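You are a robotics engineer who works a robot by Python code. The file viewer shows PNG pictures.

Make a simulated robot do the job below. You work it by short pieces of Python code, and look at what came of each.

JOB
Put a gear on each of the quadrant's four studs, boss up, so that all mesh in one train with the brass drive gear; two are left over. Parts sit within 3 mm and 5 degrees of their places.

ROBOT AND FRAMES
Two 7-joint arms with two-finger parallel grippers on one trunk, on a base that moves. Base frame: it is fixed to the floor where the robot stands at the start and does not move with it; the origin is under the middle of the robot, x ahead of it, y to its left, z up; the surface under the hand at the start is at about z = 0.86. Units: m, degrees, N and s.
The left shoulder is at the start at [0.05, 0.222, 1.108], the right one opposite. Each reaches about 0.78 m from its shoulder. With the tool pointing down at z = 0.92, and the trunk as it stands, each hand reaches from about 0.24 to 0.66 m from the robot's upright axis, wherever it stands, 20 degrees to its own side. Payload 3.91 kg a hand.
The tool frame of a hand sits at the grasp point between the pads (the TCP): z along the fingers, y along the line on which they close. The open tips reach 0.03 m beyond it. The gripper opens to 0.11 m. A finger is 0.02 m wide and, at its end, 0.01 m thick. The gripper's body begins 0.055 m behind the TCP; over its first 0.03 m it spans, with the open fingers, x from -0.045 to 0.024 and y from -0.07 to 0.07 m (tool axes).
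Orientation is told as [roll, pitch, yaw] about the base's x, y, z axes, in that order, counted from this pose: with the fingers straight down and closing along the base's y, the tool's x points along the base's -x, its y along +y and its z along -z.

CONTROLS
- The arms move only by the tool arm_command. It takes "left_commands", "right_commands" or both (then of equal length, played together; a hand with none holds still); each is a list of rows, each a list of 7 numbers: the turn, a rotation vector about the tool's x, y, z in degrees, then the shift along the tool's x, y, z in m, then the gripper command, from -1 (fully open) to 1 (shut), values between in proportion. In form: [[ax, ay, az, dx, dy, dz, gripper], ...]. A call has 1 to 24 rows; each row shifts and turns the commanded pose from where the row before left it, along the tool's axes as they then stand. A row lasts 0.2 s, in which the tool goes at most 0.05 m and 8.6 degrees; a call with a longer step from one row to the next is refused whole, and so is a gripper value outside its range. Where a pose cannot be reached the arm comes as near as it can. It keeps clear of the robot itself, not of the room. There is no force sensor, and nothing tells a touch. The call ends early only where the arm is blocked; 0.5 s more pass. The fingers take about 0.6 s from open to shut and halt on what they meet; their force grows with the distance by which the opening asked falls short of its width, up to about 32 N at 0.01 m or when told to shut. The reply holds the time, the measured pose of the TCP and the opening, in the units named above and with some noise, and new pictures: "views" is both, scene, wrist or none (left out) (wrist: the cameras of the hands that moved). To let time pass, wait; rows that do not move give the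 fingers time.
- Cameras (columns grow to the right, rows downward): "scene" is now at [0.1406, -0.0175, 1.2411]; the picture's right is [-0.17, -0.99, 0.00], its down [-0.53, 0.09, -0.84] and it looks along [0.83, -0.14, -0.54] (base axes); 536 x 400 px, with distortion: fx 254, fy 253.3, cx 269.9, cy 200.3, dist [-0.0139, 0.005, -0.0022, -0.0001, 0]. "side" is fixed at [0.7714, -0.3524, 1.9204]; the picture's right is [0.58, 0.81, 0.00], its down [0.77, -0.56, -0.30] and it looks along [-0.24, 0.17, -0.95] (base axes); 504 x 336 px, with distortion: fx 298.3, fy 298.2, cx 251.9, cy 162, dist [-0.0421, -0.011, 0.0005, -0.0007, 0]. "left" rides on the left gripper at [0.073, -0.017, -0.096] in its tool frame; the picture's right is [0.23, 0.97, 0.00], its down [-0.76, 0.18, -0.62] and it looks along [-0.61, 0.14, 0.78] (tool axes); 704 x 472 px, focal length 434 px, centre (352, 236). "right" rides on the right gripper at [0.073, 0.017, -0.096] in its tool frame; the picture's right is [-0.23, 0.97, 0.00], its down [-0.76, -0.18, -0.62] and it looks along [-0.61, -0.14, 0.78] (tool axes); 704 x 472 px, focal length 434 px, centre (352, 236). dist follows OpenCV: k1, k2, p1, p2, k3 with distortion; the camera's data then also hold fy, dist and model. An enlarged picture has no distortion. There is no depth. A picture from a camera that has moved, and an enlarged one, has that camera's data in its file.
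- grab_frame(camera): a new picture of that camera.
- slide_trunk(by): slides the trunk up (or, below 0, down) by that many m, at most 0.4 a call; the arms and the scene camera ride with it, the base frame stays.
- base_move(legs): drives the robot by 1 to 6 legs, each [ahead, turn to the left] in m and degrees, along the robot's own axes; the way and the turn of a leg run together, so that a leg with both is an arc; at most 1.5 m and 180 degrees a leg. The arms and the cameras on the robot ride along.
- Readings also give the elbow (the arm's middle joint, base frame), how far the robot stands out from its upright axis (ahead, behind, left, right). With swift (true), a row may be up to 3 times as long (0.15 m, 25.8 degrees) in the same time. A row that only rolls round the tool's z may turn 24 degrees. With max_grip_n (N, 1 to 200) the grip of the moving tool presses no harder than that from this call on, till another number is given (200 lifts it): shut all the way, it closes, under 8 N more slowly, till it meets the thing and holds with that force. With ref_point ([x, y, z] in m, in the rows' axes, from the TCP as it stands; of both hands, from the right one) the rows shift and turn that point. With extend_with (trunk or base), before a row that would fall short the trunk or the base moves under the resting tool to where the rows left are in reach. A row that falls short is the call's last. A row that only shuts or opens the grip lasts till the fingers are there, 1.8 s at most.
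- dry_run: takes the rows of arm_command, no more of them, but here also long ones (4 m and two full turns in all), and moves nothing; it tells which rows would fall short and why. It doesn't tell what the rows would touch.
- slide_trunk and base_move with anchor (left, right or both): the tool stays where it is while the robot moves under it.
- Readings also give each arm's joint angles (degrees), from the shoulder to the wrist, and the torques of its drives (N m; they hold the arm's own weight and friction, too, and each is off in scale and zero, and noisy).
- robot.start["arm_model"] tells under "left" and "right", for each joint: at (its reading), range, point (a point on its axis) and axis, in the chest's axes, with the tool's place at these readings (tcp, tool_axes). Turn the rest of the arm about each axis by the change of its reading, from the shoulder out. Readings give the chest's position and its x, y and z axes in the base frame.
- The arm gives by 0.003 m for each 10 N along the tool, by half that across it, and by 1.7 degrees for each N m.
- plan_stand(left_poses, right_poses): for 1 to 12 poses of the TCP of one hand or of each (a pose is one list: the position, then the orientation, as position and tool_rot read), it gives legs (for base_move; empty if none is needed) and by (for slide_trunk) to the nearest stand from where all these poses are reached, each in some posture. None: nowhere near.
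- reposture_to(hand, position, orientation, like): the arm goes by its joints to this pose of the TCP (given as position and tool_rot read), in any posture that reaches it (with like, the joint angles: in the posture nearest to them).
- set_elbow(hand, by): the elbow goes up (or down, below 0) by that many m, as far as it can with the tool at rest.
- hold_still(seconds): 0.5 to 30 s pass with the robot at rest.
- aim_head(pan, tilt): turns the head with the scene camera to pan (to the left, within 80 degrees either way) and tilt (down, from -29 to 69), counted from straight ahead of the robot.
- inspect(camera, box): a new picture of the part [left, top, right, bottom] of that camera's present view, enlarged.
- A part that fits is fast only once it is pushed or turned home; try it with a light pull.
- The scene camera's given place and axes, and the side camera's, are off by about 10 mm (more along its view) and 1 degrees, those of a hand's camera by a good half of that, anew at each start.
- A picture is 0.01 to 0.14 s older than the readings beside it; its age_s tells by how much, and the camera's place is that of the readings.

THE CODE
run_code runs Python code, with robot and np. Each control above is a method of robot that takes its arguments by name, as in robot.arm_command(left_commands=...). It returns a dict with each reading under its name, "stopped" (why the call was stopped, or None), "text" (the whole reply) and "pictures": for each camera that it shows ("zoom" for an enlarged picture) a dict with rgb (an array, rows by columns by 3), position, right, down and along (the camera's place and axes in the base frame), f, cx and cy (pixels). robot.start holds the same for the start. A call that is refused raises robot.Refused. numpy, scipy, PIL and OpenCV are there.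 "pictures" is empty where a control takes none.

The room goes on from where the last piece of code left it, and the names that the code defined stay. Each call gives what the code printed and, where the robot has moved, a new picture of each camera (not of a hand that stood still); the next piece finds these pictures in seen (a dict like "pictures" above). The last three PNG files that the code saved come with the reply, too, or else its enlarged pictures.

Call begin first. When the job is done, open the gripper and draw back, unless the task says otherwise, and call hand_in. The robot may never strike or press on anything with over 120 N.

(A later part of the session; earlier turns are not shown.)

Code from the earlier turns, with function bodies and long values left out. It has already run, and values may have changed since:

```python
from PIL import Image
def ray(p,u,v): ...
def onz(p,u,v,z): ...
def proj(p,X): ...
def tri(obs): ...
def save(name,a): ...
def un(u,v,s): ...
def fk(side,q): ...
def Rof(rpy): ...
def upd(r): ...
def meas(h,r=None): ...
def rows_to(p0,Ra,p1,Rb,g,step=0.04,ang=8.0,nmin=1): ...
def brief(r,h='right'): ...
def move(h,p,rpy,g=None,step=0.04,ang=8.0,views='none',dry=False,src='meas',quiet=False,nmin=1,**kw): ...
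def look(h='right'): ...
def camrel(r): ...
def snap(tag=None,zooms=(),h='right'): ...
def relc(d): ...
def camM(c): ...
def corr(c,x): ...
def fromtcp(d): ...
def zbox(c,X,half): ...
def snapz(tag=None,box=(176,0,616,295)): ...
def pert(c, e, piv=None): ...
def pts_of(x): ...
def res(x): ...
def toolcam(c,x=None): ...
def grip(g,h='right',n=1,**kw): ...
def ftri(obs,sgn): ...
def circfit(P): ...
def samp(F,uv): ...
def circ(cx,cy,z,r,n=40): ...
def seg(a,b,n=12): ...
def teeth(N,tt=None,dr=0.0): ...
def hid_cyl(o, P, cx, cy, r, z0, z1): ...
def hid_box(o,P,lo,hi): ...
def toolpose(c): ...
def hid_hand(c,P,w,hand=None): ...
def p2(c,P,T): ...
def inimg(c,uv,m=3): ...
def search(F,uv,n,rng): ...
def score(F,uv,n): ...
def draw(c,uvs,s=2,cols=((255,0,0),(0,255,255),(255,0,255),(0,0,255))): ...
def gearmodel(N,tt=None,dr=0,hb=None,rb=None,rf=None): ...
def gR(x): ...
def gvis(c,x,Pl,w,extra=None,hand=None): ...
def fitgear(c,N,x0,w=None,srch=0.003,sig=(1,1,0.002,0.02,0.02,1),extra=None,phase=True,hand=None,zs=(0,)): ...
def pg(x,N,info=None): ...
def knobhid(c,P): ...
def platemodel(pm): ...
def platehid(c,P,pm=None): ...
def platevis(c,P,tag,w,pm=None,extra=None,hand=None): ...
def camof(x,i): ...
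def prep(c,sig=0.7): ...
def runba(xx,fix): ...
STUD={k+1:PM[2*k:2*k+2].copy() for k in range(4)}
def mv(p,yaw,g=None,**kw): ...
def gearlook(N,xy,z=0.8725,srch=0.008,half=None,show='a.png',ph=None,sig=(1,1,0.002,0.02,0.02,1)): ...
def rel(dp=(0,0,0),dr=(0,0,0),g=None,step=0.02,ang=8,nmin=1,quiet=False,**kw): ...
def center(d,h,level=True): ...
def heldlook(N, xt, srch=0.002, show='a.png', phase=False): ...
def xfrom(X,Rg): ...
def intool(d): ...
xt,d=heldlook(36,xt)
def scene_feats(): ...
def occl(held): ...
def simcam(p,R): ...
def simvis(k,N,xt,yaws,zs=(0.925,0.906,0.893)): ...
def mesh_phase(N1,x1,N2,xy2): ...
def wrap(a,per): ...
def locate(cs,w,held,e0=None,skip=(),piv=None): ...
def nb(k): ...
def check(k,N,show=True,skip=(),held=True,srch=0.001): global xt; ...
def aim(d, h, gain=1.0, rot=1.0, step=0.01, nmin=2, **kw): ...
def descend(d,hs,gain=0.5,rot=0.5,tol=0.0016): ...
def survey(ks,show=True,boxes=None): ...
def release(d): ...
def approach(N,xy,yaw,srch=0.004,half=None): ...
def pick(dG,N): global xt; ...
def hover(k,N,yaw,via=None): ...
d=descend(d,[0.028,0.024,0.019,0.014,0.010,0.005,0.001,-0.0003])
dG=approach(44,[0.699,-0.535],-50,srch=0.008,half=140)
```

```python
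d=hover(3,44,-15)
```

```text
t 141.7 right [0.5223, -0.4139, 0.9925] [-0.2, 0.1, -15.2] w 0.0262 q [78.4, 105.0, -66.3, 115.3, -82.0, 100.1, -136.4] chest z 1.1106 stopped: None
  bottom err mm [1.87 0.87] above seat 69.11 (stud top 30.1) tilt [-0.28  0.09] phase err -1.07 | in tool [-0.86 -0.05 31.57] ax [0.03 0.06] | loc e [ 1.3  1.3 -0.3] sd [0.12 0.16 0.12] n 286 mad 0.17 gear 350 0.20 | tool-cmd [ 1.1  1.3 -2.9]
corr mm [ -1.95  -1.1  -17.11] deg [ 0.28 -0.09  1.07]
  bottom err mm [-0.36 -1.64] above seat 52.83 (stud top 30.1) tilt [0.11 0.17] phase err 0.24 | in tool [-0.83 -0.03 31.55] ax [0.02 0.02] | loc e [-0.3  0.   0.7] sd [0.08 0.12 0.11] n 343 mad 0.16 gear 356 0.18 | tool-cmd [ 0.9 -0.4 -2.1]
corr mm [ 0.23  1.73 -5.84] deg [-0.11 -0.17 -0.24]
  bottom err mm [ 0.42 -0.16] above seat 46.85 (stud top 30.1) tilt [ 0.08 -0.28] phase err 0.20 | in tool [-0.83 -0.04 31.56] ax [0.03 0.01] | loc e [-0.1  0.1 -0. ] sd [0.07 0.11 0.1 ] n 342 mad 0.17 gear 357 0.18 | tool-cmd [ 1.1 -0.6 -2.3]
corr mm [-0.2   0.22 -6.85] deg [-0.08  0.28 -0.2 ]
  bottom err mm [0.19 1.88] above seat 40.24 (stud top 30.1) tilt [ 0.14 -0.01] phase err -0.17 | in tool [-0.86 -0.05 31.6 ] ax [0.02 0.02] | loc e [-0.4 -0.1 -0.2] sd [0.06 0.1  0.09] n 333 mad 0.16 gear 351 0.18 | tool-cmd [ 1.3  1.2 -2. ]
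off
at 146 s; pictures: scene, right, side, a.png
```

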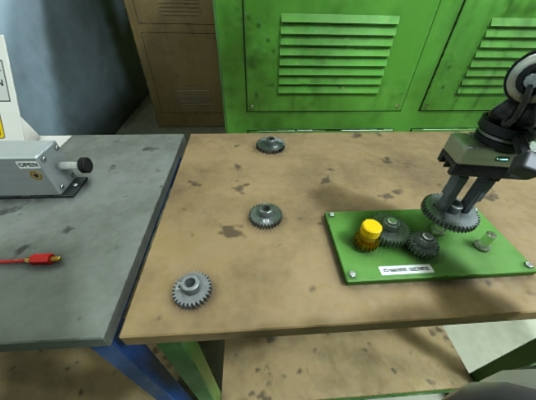

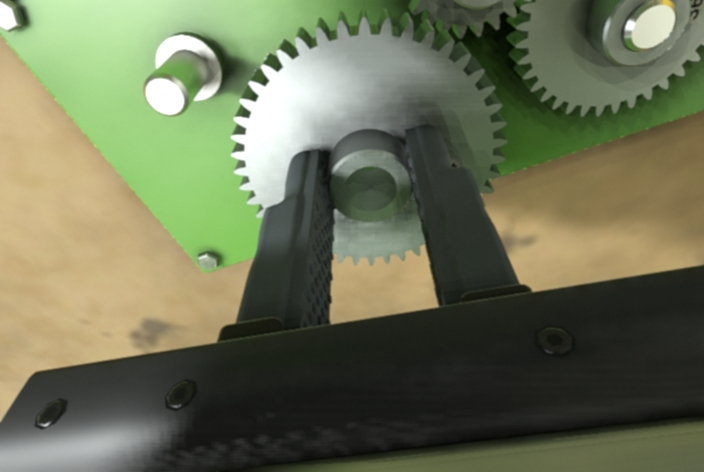

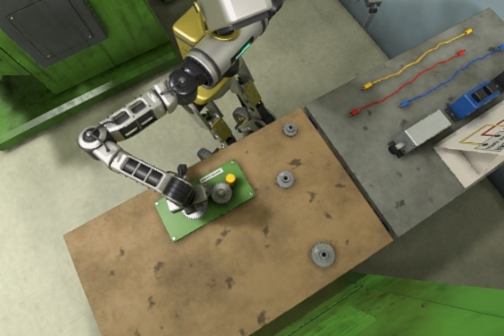

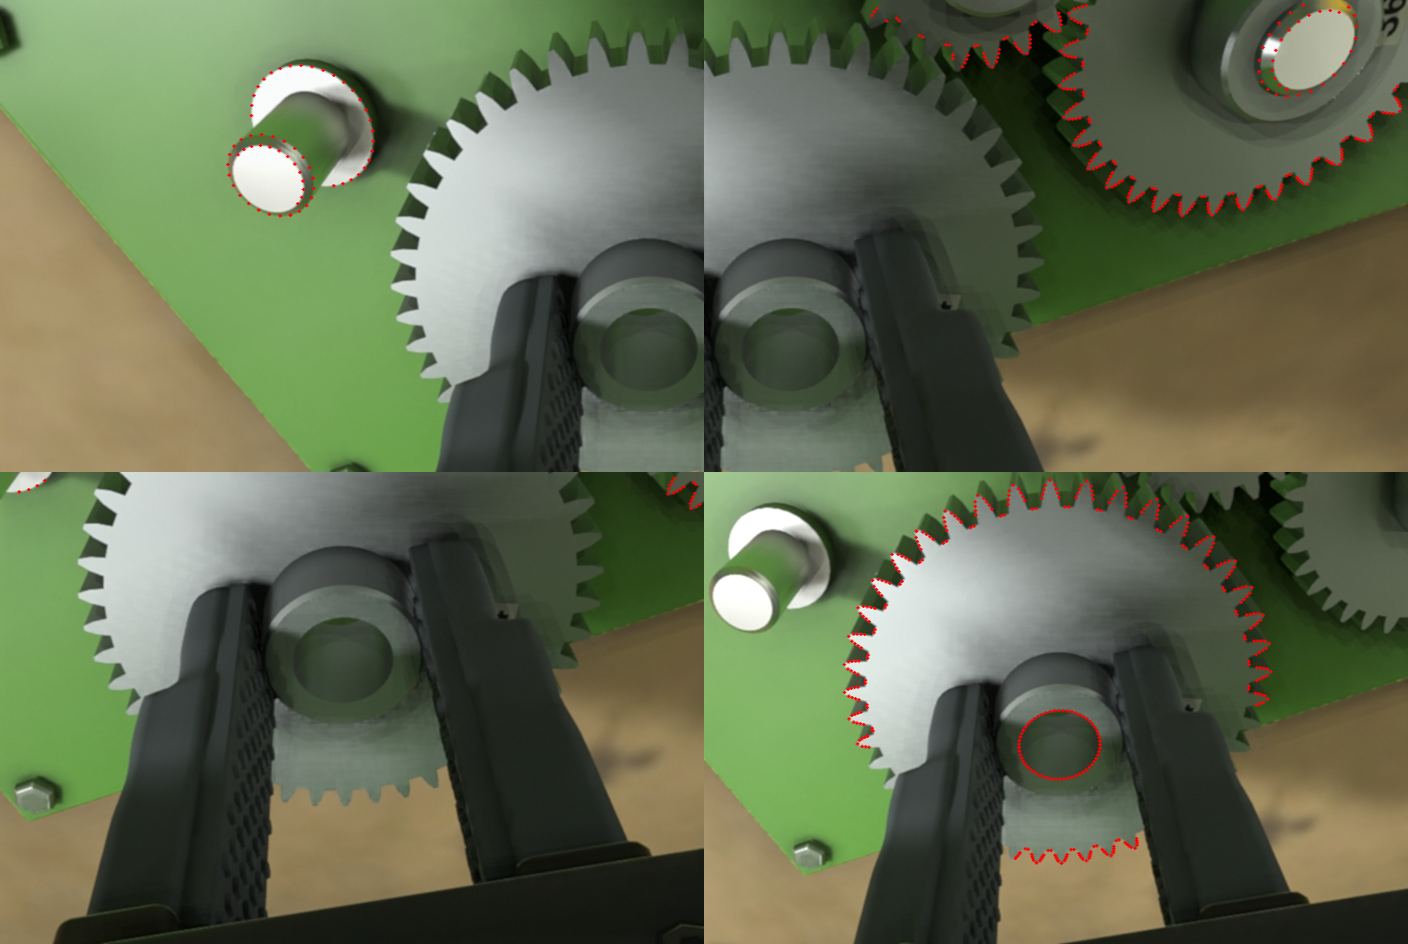

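```python
def settle(d,hs,gain=0.6,rot=0.4):
    for h in hs:
        aim(d,h,gain=gain,rot=rot,step=0.003); d=check(d['k'],d['N'])
    return d
d=settle(d,[0.038,0.036,0.034,0.0325,0.0315])
```

```text
corr mm [-0.11 -1.11 -2.24] deg [-0.06  0.01  0.07]
  bottom err mm [ 0.41 -0.01] above seat 38.65 (stud top 30.1) tilt [0.18 0.05] phase err -0.19 | in tool [-0.84 -0.04 31.58] ax [0.02 0.04] | loc e [-1.   1.5 -0. ] sd [0.05 0.1  0.1 ] n 325 mad 0.20 gear 349 0.18 | tool-cmd [ 1.7  0.3 -1.4]
corr mm [-0.25  0.04 -2.65] deg [-0.07 -0.02  0.07]
  bottom err mm [-1.23 -0.06] above seat 34.92 (stud top 30.1) tilt [0.12 0.07] phase err -0.20 | in tool [-0.82 -0.04 31.57] ax [0.01 0.03] | loc e [0.3 0.  0.2] sd [0.05 0.09 0.09] n 334 mad 0.16 gear 350 0.17 | tool-cmd [ 0.3  0.3 -2.4]
corr mm [ 0.73  0.06 -0.92] deg [-0.05 -0.03  0.08]
  bottom err mm [-0.56 -0.18] above seat 34.06 (stud top 30.1) tilt [-0.16  0.14] phase err 0.12 | in tool [-0.83 -0.03 31.56] ax [0.02 0.02] | loc e [ 0.9 -0.3  0.5] sd [0.05 0.09 0.09] n 333 mad 0.18 gear 349 0.17 | tool-cmd [ 0.3  0.3 -2.4]
corr mm [ 0.31  0.08 -1.57] deg [ 0.06 -0.06 -0.05]
  bottom err mm [-0.01 -0.02] above seat 32.42 (stud top 30.1) tilt [-0.13  0.21] phase err 0.13 | in tool [-0.81 -0.04 31.56] ax [0.01 0.03] | loc e [ 0.7 -0.9  0.8] sd [0.04 0.08 0.09] n 324 mad 0.16 gear 349 0.17 | tool-cmd [ 0.6  0.4 -2.5]
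corr mm [-0.03 -0.01 -0.92] deg [ 0.05 -0.08 -0.05]
  bottom err mm [0.8  0.17] above seat 31.34 (stud top 30.1) tilt [-0.2   0.14] phase err 0.12 | in tool [-0.83 -0.05 31.55] ax [0.02 0.04] | loc e [0.6 0.4 0. ] sd [0.04 0.08 0.09] n 320 mad 0.15 gear 350 0.16 | tool-cmd [ 1.4  0.6 -2.6]
at 152 s; pictures: scene, right, side, a.png
```

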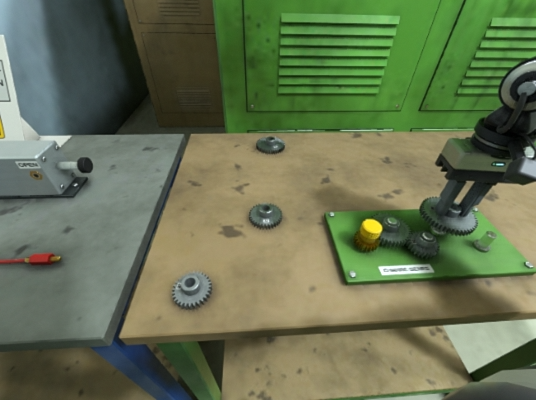

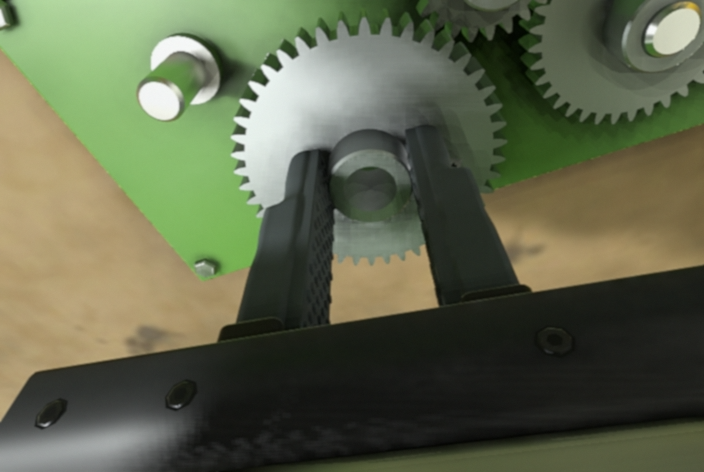

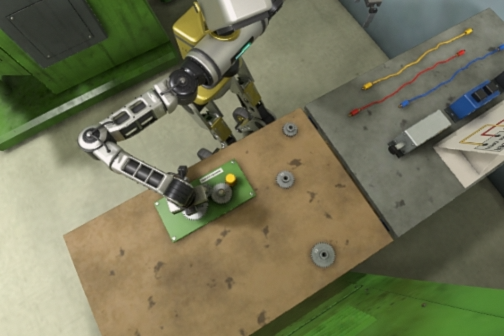

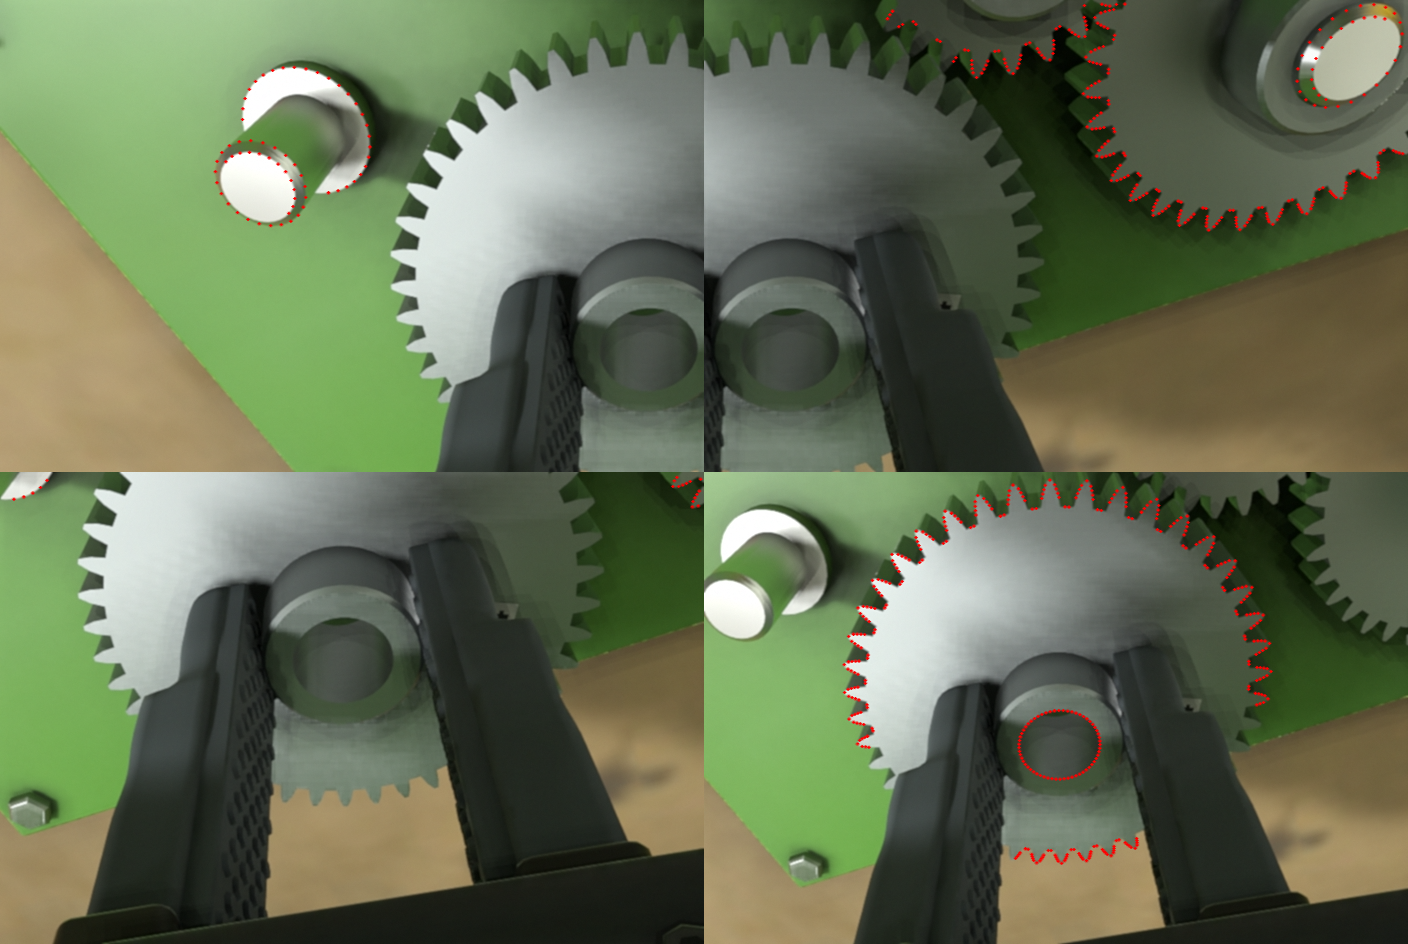

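```python
d=descend(d,[0.029,0.027,0.023,0.019,0.014,0.0105,0.005,0.001,-0.0003],gain=0.5,rot=0.4)
```

```text
corr mm [-0.42 -0.11 -2.34] deg [ 0.08 -0.06 -0.05]
  bottom err mm [ 0.4  -0.07] above seat 29.10 (stud top 30.1) tilt [-0.15  0.19] phase err 0.13 | in tool [-0.83 -0.06 31.54] ax [0.   0.03] | loc e [-0.1  0.   0.5] sd [0.04 0.08 0.09] n 313 mad 0.17 gear 349 0.15 | tool-cmd [ 1.5  0.5 -2.5]
corr mm [-0.23  0.01 -2.1 ] deg [ 0.06 -0.08 -0.05]
  bottom err mm [ 0.36 -0.12] above seat 28.43 (stud top 30.1) tilt [ 0.24 -0.18] phase err 0.17 | in tool [-0.8  -0.04 31.55] ax [-0.1   0.06] | loc e [-1.5  1.2 -0. ] sd [0.04 0.08 0.09] n 315 mad 0.15 gear 346 0.17 | tool-cmd [ 1.3  0.1 -1.1]
corr mm [-0.15  0.1  -5.43] deg [-0.09  0.07 -0.07]
  bottom err mm [-0.    0.06] above seat 22.19 (stud top 30.1) tilt [-0.11  0.38] phase err -0.07 | in tool [-0.73 -0.05 31.54] ax [-0.49  0.13] | loc e [-0.1 -0.2  0.1] sd [0.03 0.07 0.08] n 305 mad 0.16 gear 345 0.15 | tool-cmd [ 1.4  0.5 -1.9]
corr mm [-0.06 -0.05 -3.19] deg [ 0.04 -0.15  0.03]
  bottom err mm [-0.01  0.06] above seat 19.48 (stud top 30.1) tilt [-0.16  0.34] phase err -0.08 | in tool [-0.74 -0.06 31.53] ax [-0.48  0.13] | loc e [-0.3  1.   0.1] sd [0.03 0.06 0.08] n 294 mad 0.15 gear 340 0.15 | tool-cmd [ 1.4  0.6 -1.5]
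corr mm [-0.05 -0.05 -5.48] deg [ 0.06 -0.14  0.03]
  bottom err mm [0.01 0.09] above seat 13.44 (stud top 30.1) tilt [-0.17 -0.04] phase err -0.04 | in tool [-0.72 -0.06 31.51] ax [-0.53  0.13] | loc e [ 0.4  0.5 -0.4] sd [0.03 0.05 0.08] n 296 mad 0.15 gear 342 0.16 | tool-cmd [ 1.2  0.7 -2. ]
corr mm [ 0.   -0.07 -2.94] deg [0.07 0.02 0.01]
  bottom err mm [-0.17  0.06] above seat 11.22 (stud top 30.1) tilt [0.14 0.08] phase err 0.02 | in tool [-0.73 -0.04 31.5 ] ax [-0.52  0.12] | loc e [-0.   0.1  0.6] sd [0.03 0.05 0.08] n 281 mad 0.17 gear 350 0.16 | tool-cmd [ 1.1  0.4 -1.3]
corr mm [ 0.07 -0.01 -6.22] deg [-0.06 -0.03 -0.01]
  bottom err mm [-0.12 -0.01] above seat 4.72 (stud top 30.1) tilt [-0.08  0.03] phase err 0.01 | in tool [-0.72 -0.07 31.5 ] ax [-0.46  0.15] | loc e [-1.1 -0.4 -0.2] sd [0.03 0.04 0.07] n 278 mad 0.18 gear 367 0.16 | tool-cmd [ 1.1  0.6 -1.6]
corr mm [ 0.05 -0.01 -3.72] deg [ 0.03 -0.01 -0.  ]
  bottom err mm [-0.17 -0.03] above seat 0.48 (stud top 30.1) tilt [0.24 0.16] phase err 0.13 | in tool [-0.7  -0.05 31.47] ax [-0.53  0.12] | loc e [-0.3  0.7 -0.2] sd [0.04 0.03 0.06] n 375 mad 0.23 gear 363 0.17 | tool-cmd [ 1.1  0.3 -2.2]
corr mm [ 0.06  0.05 -0.79] deg [-0.1  -0.07 -0.05]
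  bottom err mm [-0.16 -0.03] above seat 0.48 (stud top 30.1) tilt [0.25 0.17] phase err 0.14 | in tool [-0.69 -0.04 31.47] ax [-0.53  0.11] | loc e [-0.2  0.7 -0.2] sd [0.04 0.03 0.06] n 373 mad 0.22 gear 364 0.17 | tool-cmd [ 1.   0.2 -1.4]
at 163 s; pictures: scene, right, side, a.png
```

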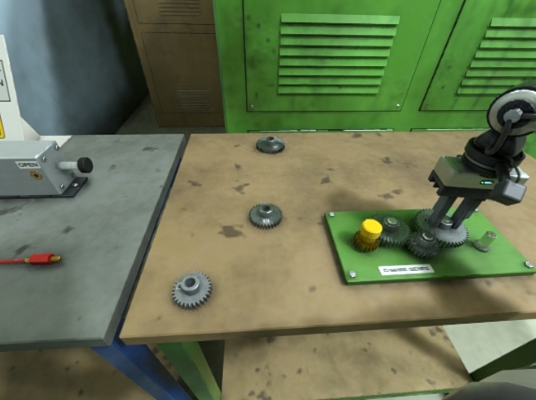

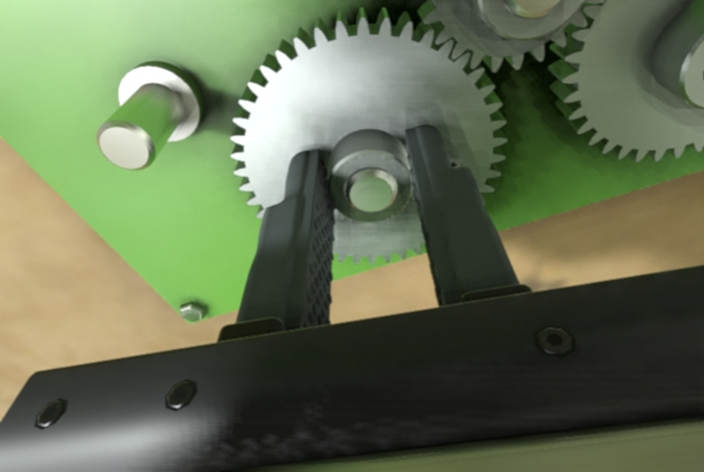

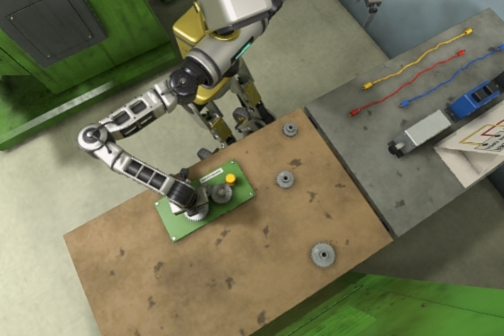

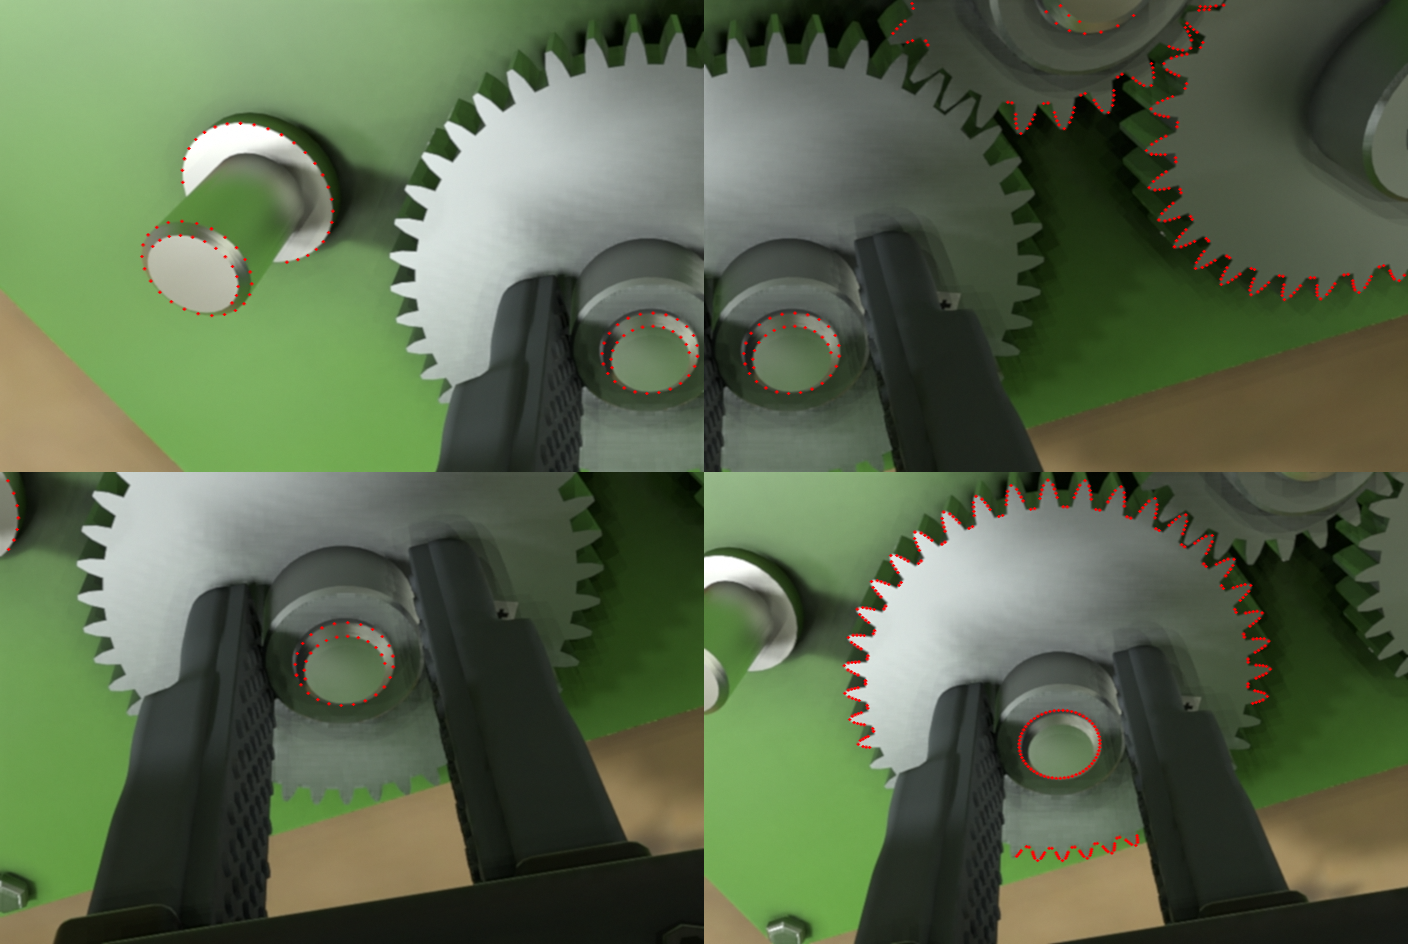

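```python
release(d)
mv([0.495,-0.385,0.985],-20,g=-1)
s_=survey([3,2],boxes=[(20,0,400,255),(324,0,704,255),(190,90,560,338)])
Image.open('a.png').save('c.png')
mv([0.55,-0.17,1.0],-10,g=0.1,quiet=True)
dG=approach(28,[0.475,0.04],0,srch=0.010,half=115)
```

```text
t 164.0 right [0.5206, -0.4163, 0.9248] [0.1, -0.5, -14.6] w 0.0302 q [72.7, 107.2, -75.7, 117.5, -86.8, 85.1, -138.0] chest z 1.1107 stopped: None
t 164.6 right [0.5223, -0.4157, 0.9242] [0.2, -0.5, -14.6] w 0.0404 q [72.6, 107.2, -75.9, 117.5, -86.9, 84.9, -138.0] chest z 1.1106 stopped: None
t 166.5 right [0.5192, -0.4156, 0.9833] [0.1, -0.5, -14.6] w 0.0404 q [74.6, 106.7, -64.3, 116.1, -81.4, 97.4, -137.9] chest z 1.1051 stopped: None
t 167.6 right [0.4946, -0.3835, 0.9836] [-0.2, -0.1, -20.0] w 0.1096 q [74.3, 108.1, -63.2, 124.5, -79.4, 97.0, -125.2] chest z 1.1051 stopped: None
loc e [-0.5 -1.1 -0.9] sd [0.04 0.03 0.08] 564 0.17
stud 3 N 44: off [-0.17 -0.01] face above drive's 0.72 tilt [0.09 0.08] phase err 0.12 turned -0.02 n 484/484 0.13
stud 2 N 24: off [-0.03 -0.15] face above drive's 0.71 tilt [0.04 0.02] phase err -0.13 turned 0.03 n 202/202 0.19
gear 28 xyz mm [473.85  38.24 871.45] tilt [0.04 0.21] phase 9.87 (355, 367, 0.12)
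 in tool mm [-6.51  0.72 89.77] axis in tool deg [-0.25 -0.27] tool(cam) [0.4673 0.0379 0.9612] cmd [0.467 0.04  0.965] read [0.4673 0.0399 0.9617]
  corr mm [  6.58   0.38 -34.76] deg [ 0.25  0.14 -0.  ]
t 173.4 right [0.475, 0.0408, 0.927] [0.3, 0.3, 0.0] w 0.0492 q [85.8, 22.1, -84.5, 111.1, -92.0, 94.8, -74.7] chest z 1.1114 stopped: None
gear 28 xyz mm [474.3   39.09 870.99] tilt [0.12 0.24] phase 9.82 (327, 350, 0.17)
 in tool mm [ 0.88 -0.79 54.62] axis in tool deg [0.14 0.27] tool(cam) [0.4756 0.0395 0.9256] cmd [0.4736 0.0404 0.9302] read [0.475  0.0408 0.9269]
  corr mm [-1.25 -0.42 -4.62] deg [-0.32 -0.26  0.  ]
t 174.5 right [0.4733, 0.0412, 0.9235] [-0.3, -0.1, -0.1] w 0.0492 q [85.6, 21.6, -85.1, 111.1, -92.7, 94.9, -74.2] chest z 1.1114 stopped: None
gear 28 xyz mm [473.62  38.84 871.47] tilt [0.09 0.06] phase 9.87 (310, 338, 0.17)
 in tool mm [-0.15 -0.55 51.07] axis in tool deg [-0.27 -0.31] tool(cam) [0.4733 0.0396 0.9225] cmd [0.4723 0.04   0.9256] read [0.473  0.0411 0.9235]
  corr mm [ 0.35 -0.74 -9.07] deg [0.26 0.24 0.  ]
t 175.8 right [0.4722, 0.0391, 0.9163] [0.4, 0.2, 0.0] w 0.0492 q [84.5, 22.2, -85.6, 111.4, -93.7, 93.7, -74.6] chest z 1.1114 stopped: None
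gear 28 xyz mm [474.56  40.64 871.66] tilt [0.   0.12] phase 9.82 (271, 306, 0.18)
 in tool mm [-0.2  -0.02 42.09] axis in tool deg [0.1  0.23] tool(cam) [0.4745 0.0405 0.9137] cmd [0.4727 0.0392 0.9165] read [0.4722 0.039  0.9161]
  corr mm [ 0.03  0.15 -6.09] deg [-0.23 -0.16  0.  ]
t 177.2 right [0.472, 0.0381, 0.9092] [-0.2, -0.1, 0.0] w 0.0492 q [84.0, 22.0, -86.4, 111.3, -94.6, 93.4, -74.4] chest z 1.1113 stopped: None
gear 28 xyz mm [473.65  39.84 872.49] tilt [0.01 0.09] phase 9.82 (256, 283, 0.19)
 in tool mm [-0.49  0.29 35.65] axis in tool deg [-0.08 -0.2 ] tool(cam) [0.4732 0.0397 0.9081] cmd [0.4727 0.0394 0.9104] read [0.4718 0.0381 0.9093]
  corr mm [ 0.48  0.17 -3.85] deg [ 0.19  0.03 -0.  ]
t 178.3 right [0.474, 0.0402, 0.906] [-0.1, -0.1, 0.0] w 0.0492 q [83.7, 21.9, -86.6, 110.9, -95.0, 93.1, -74.7] chest z 1.1114 stopped: None
gear 28 xyz mm [474.1   39.52 872.06] tilt [0.02 0.26] phase 9.82 (258, 279, 0.18)
 in tool mm [ 0.63 -0.58 32.64] axis in tool deg [-0.06 -0.18] tool(cam) [0.4748 0.0402 0.9047] cmd [0.4732 0.0395 0.9066] read [0.4738 0.0402 0.906 ]
at 179 s; pictures: scene, right, side, c.png, b.png, a.png
```

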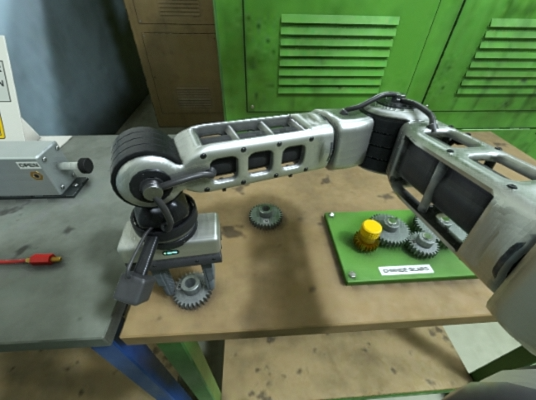

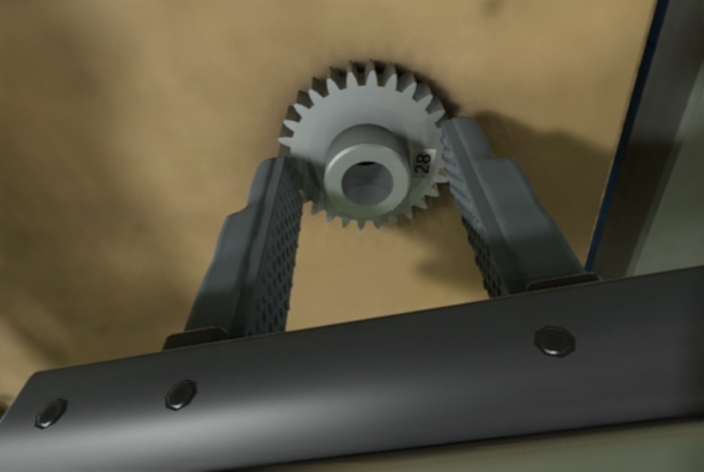

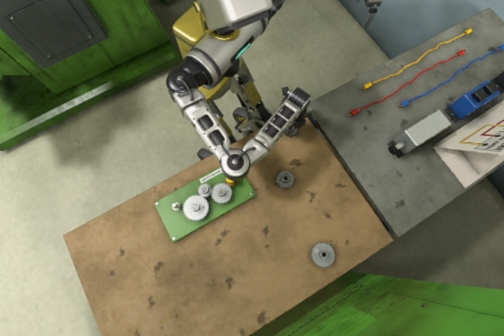

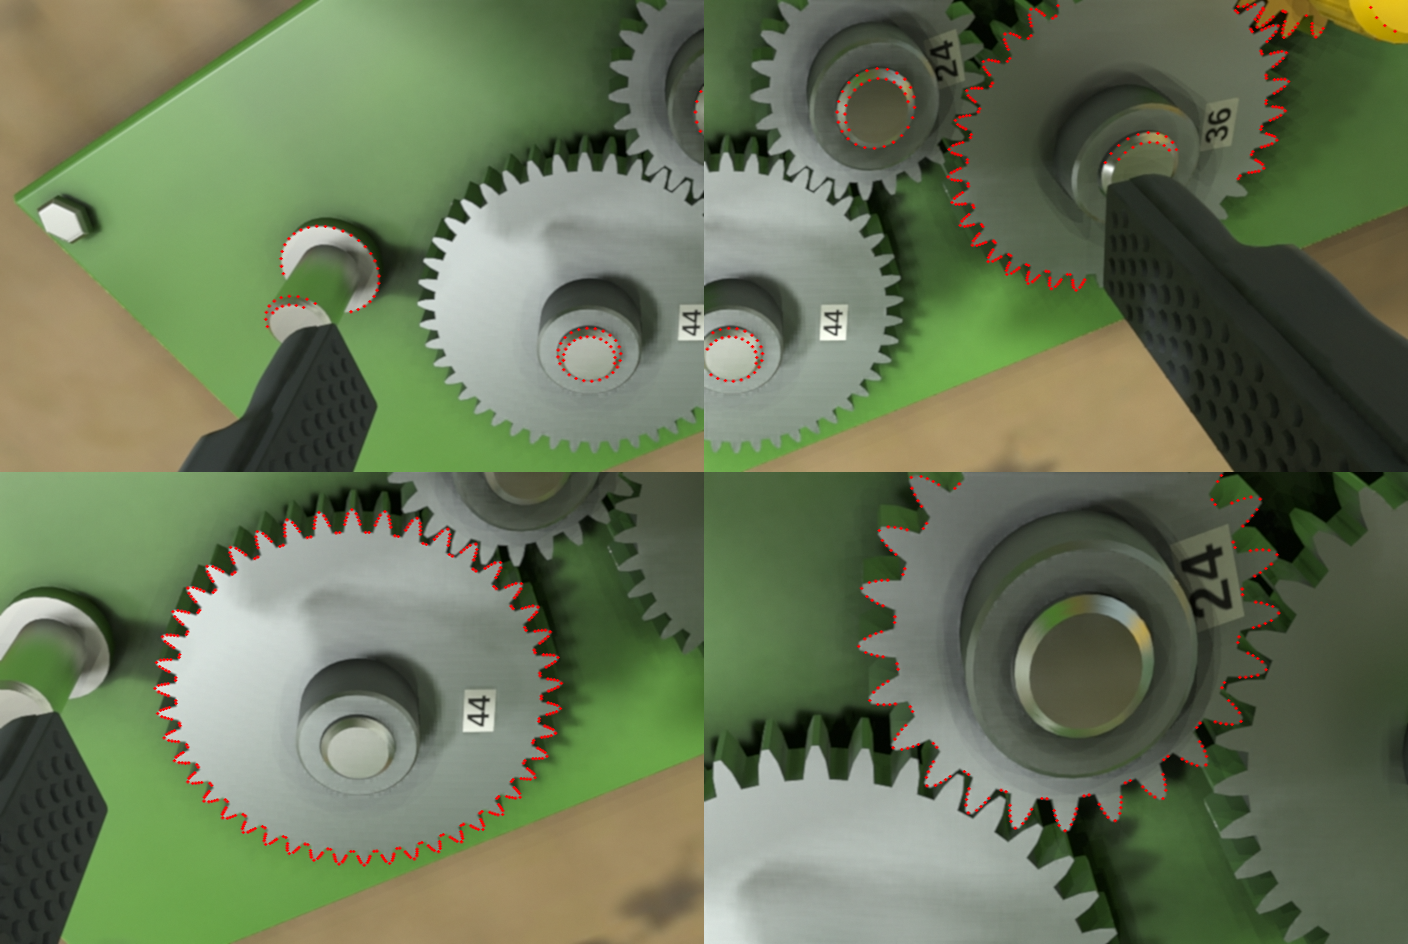

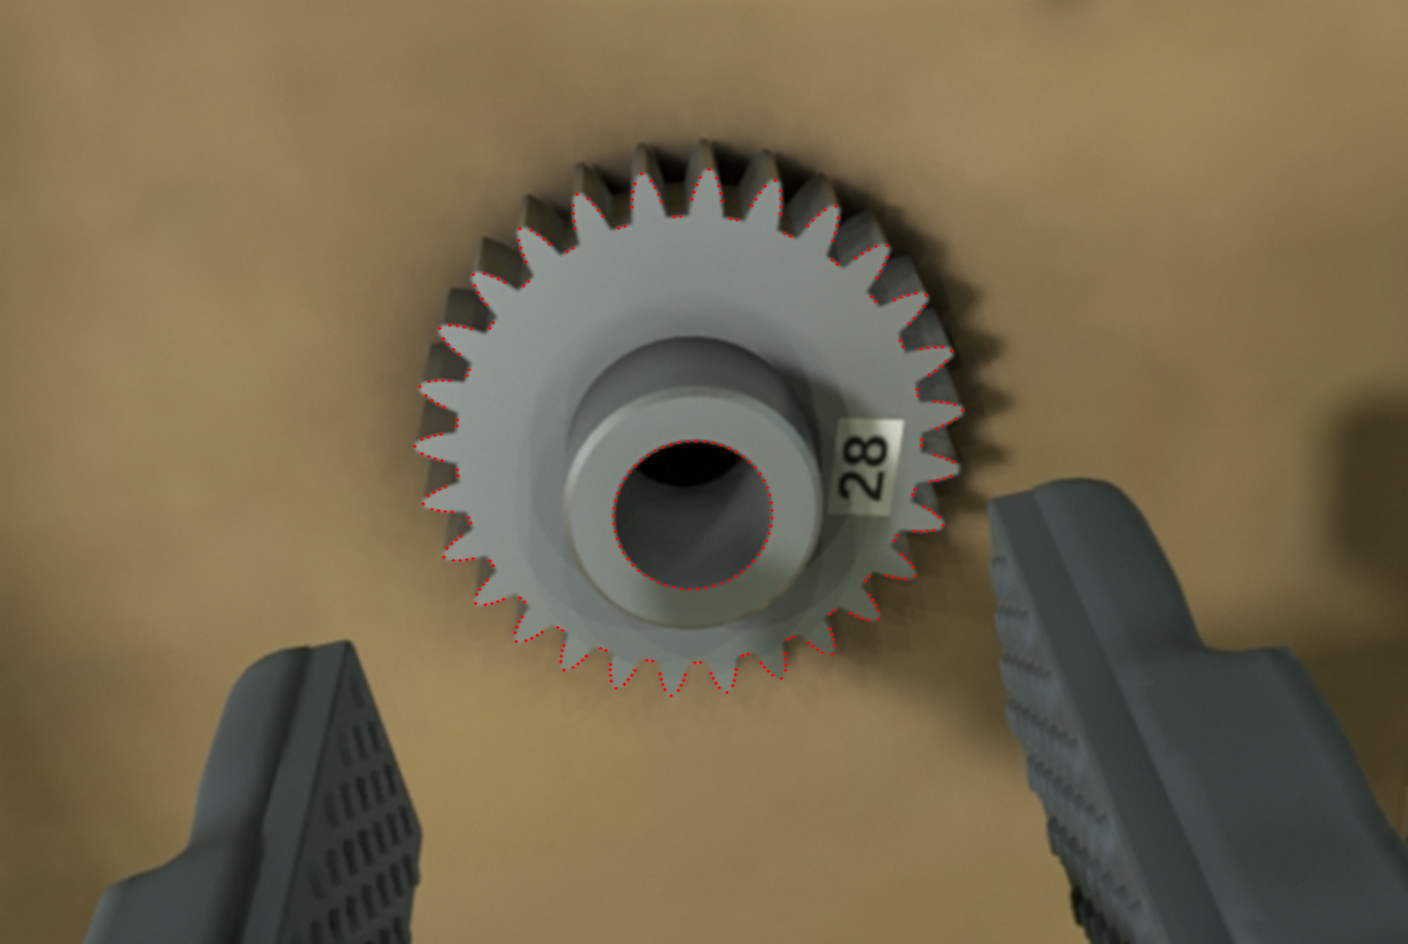

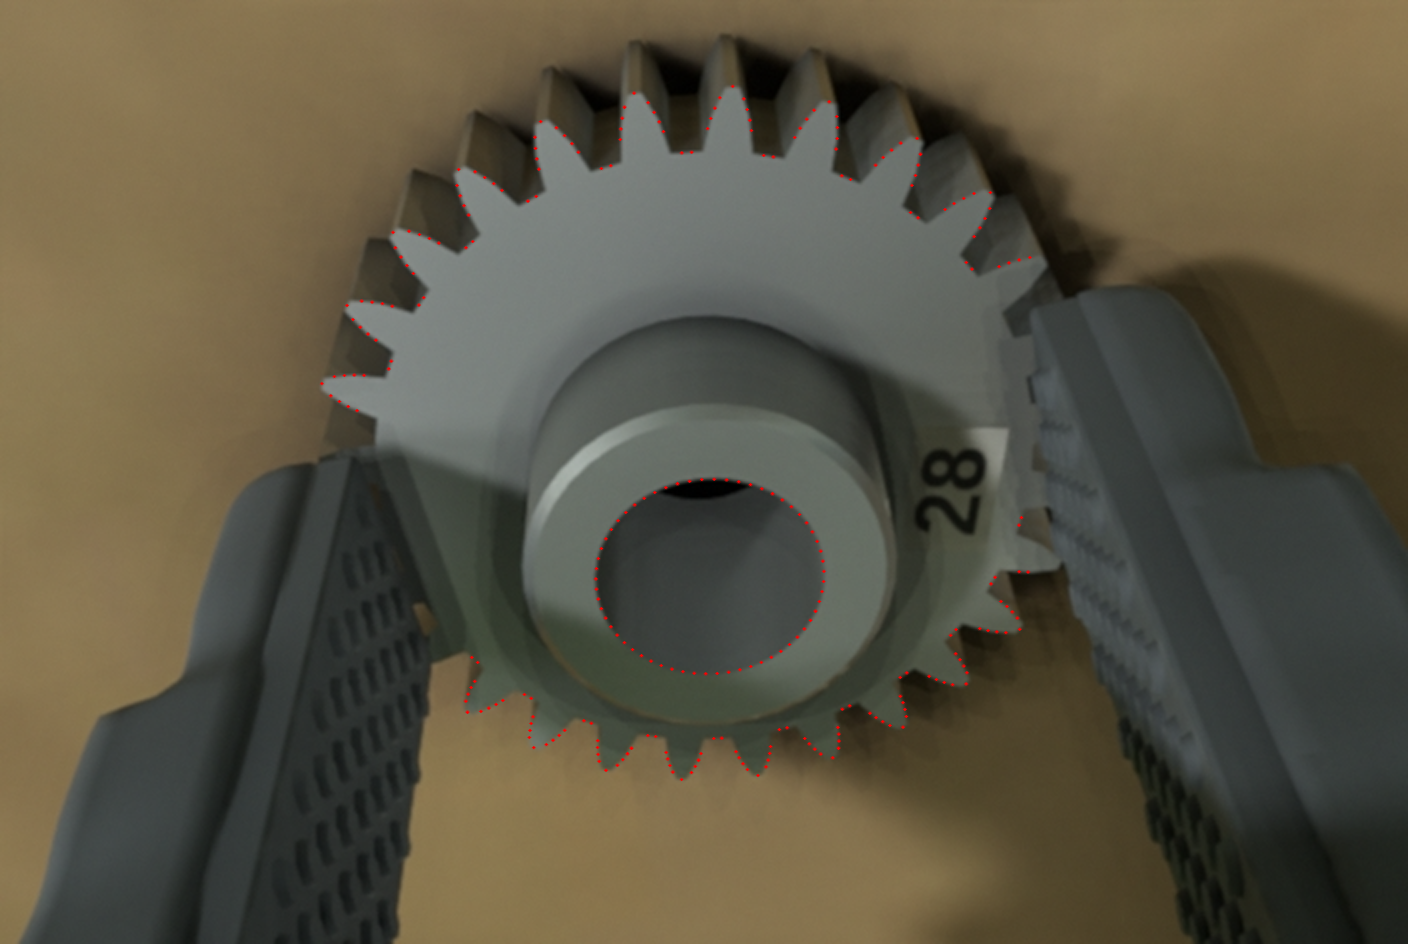

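```python
rel([-0.0003,-0.0003,-0.0006],quiet=True)
pick(dG,28)
simvis(4,28,xt,range(0,-130,-15))
```

```text
t 179.9 right [0.4742, 0.0399, 0.9041] [-0.1, -0.1, 0.0] w 0.0323 q [83.6, 22.1, -86.7, 111.1, -95.1, 93.1, -74.7] chest z 1.1114 stopped: None
t 180.7 right [0.4742, 0.04, 0.9042] [-0.1, -0.1, 0.0] w 0.0257 q [83.6, 22.1, -86.7, 111.1, -95.2, 93.0, -74.7] chest z 1.1114 stopped: None
t 182.7 right [0.473, 0.0408, 0.9991] [-0.1, 0.0, 0.1] w 0.0257 q [94.5, 21.0, -79.6, 109.0, -81.9, 100.1, -74.4] chest z 1.1114 stopped: None
gear 28 xyz mm [474.23  40.81 967.76] tilt [-0.06  0.27] phase 9.93 (226, 237, 0.25)
 in tool mm [ 0.4  -0.01 31.76] axis [-0.18 -0.04] phase in tool 170.18 w 0.0257
0 [0.11 0.08 0.23] G1 G2 G3 o2 o3 t2 t3  | [0.12 0.08 0.21] G1 G2 G3 o3 t3  | [0.12 0.05 0.18] G2 G3 o4 t4 
-15 [0.1  0.08 0.24] G2 G3 o2 o3 t2 t3  | [0.11 0.06 0.24] G2 G3 o3 t3  | [0.1  0.04 0.18] G2 G3 o3 o4 t3 t4 
-30 [0.11 0.08 0.27] G3 o3 t3  | [0.1  0.05 0.22] G2 G3 o3 t3  | [0.08 0.03 0.15] G2 G3 o3 o4 t3 t4 
-45 [0.11 0.09 0.28] G3 o3 t3  | [0.12 0.06 0.27] G3 o3 t3  | [0.09 0.05 0.17] G3 o3 o4 t3 t4 
-60 [0.1  0.1  0.26] G3 o3 t3  | [0.1  0.07 0.23] G3 o3 t3  | [0.07 0.05 0.15] G3 o3 o4 t3 t4 
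-75 [0.1  0.14 0.32] G3  | [0.08 0.09 0.26] G3 o3  | [0.06 0.07 0.16] G3 o3 o4 t4 
-90 [0.1  0.13 0.32] G3  | [0.07 0.1  0.28] G3  | [0.04 0.08 0.19] G3 o4 t4 
-105 [0.11 0.13 0.32] G3  | [0.06 0.09 0.26] G3  | [0.03 0.07 0.17] G3 o4 t4 
-120 [0.12 0.12 0.32] G3  | [0.07 0.07 0.25] G3  | [0.05 0.05 0.16] G3 o4 t4
at 183 s; pictures: scene, right, side, a.png
```

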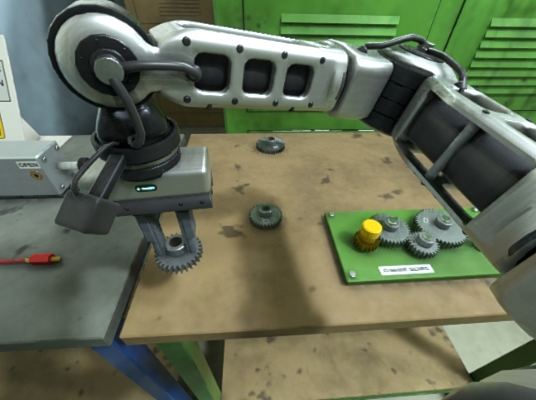

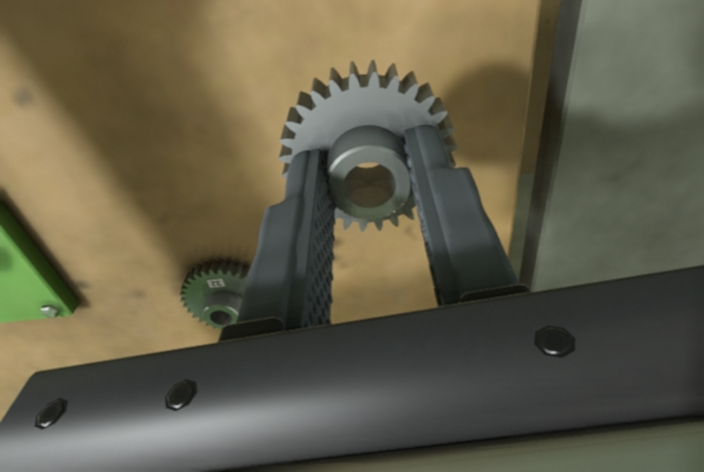

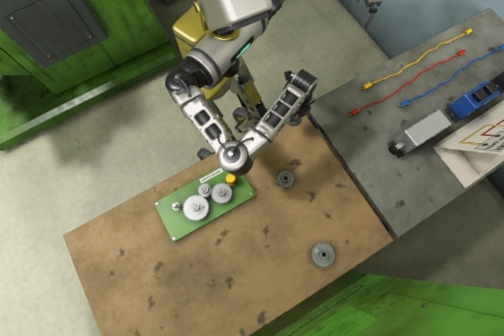

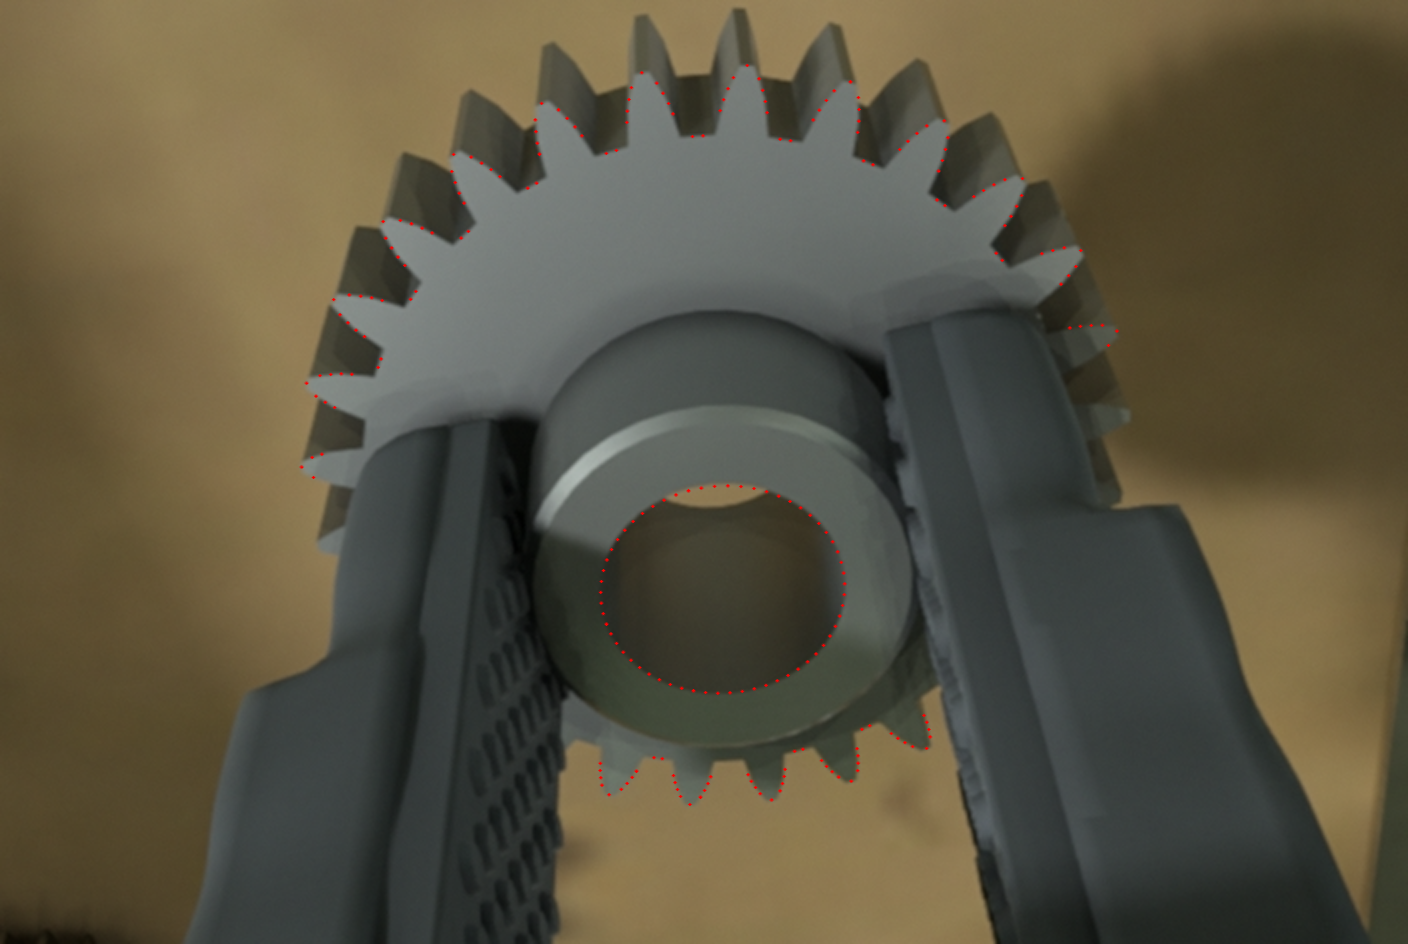

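```python
mv([0.54,-0.17,1.01],-10,step=0.03,quiet=True)
mv([0.50,-0.38,1.01],-20,step=0.03,quiet=True)
mv([*STUD[4],0.995],-25,step=0.03)
d=check(4,28)
aim(d,0.052); d=check(4,28)
d=settle(d,[0.046,0.04,0.035,0.0322],gain=0.7,rot=0.6)
```

```text
t 188.4 right [0.4762, -0.4707, 0.9916] [0.1, 0.3, -25.0] w 0.0257 q [87.6, 116.8, -74.3, 115.6, -82.9, 101.8, -138.8] chest z 1.1108 stopped: None
  bottom err mm [1.02 0.71] above seat 68.98 (stud top 30.1) tilt [0.37 0.15] phase err 5.78 | in tool [ 0.43 -0.01 31.61] ax [-0.05 -0.06] | loc e [0.2 0.2 0.5] sd [0.16 0.13 0.3 ] n 371 mad 0.26 gear 220 0.19 | tool-cmd [ 1.5  0.3 -3. ]
corr mm [ -1.17  -0.47 -16.98] deg [-0.37 -0.15 -5.78]
  bottom err mm [ 0.4  -0.08] above seat 52.54 (stud top 30.1) tilt [-0.06 -0.23] phase err 0.19 | in tool [ 0.42 -0.01 31.6 ] ax [-0.04 -0.06] | loc e [-1.  -0.4 -0.1] sd [0.2  0.11 0.39] n 262 mad 0.28 gear 213 0.17 | tool-cmd [ 1.8  0.3 -2.5]
corr mm [-0.21  0.04 -6.54] deg [ 0.03  0.14 -0.11]
  bottom err mm [ 0.28 -0.38] above seat 46.42 (stud top 30.1) tilt [-0.1  -0.19] phase err -0.34 | in tool [ 0.44 -0.01 31.57] ax [-0.06 -0.04] | loc e [-0.2  0.4 -1.1] sd [0.2  0.11 0.38] n 273 mad 0.29 gear 214 0.18 | tool-cmd [ 1.9 -0.  -2.1]
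corr mm [-0.13  0.24 -6.42] deg [0.06 0.11 0.2 ]
  bottom err mm [-0.49 -0.5 ] above seat 40.58 (stud top 30.1) tilt [-0.01  0.21] phase err 0.05 | in tool [ 0.47  0.01 31.57] ax [-0.08 -0.07] | loc e [-0.2 -0.3  0.1] sd [0.19 0.1  0.37] n 265 mad 0.29 gear 213 0.17 | tool-cmd [ 1.6 -0.5 -1.5]
corr mm [ 0.28  0.34 -5.58] deg [ 0.01 -0.13 -0.03]
  bottom err mm [0.06 0.32] above seat 35.14 (stud top 30.1) tilt [0.01 0.23] phase err 0.02 | in tool [ 0.45  0.01 31.6 ] ax [-0.09 -0.06] | loc e [-0.3  0.3  0.1] sd [0.19 0.09 0.35] n 264 mad 0.29 gear 212 0.18 | tool-cmd [ 1.8 -0.  -1.4]
corr mm [-0.11 -0.22 -2.94] deg [-0.   -0.14 -0.01]
  bottom err mm [0.32 0.04] above seat 32.20 (stud top 30.1) tilt [-0.02 -0.22] phase err 0.03 | in tool [ 0.46 -0.01 31.59] ax [-0.08 -0.05] | loc e [-0.6 -0.2  0.1] sd [0.19 0.08 0.34] n 259 mad 0.24 gear 212 0.17 | tool-cmd [ 1.9 -0.  -1.4]
at 196 s; pictures: scene, right, side, a.png
```

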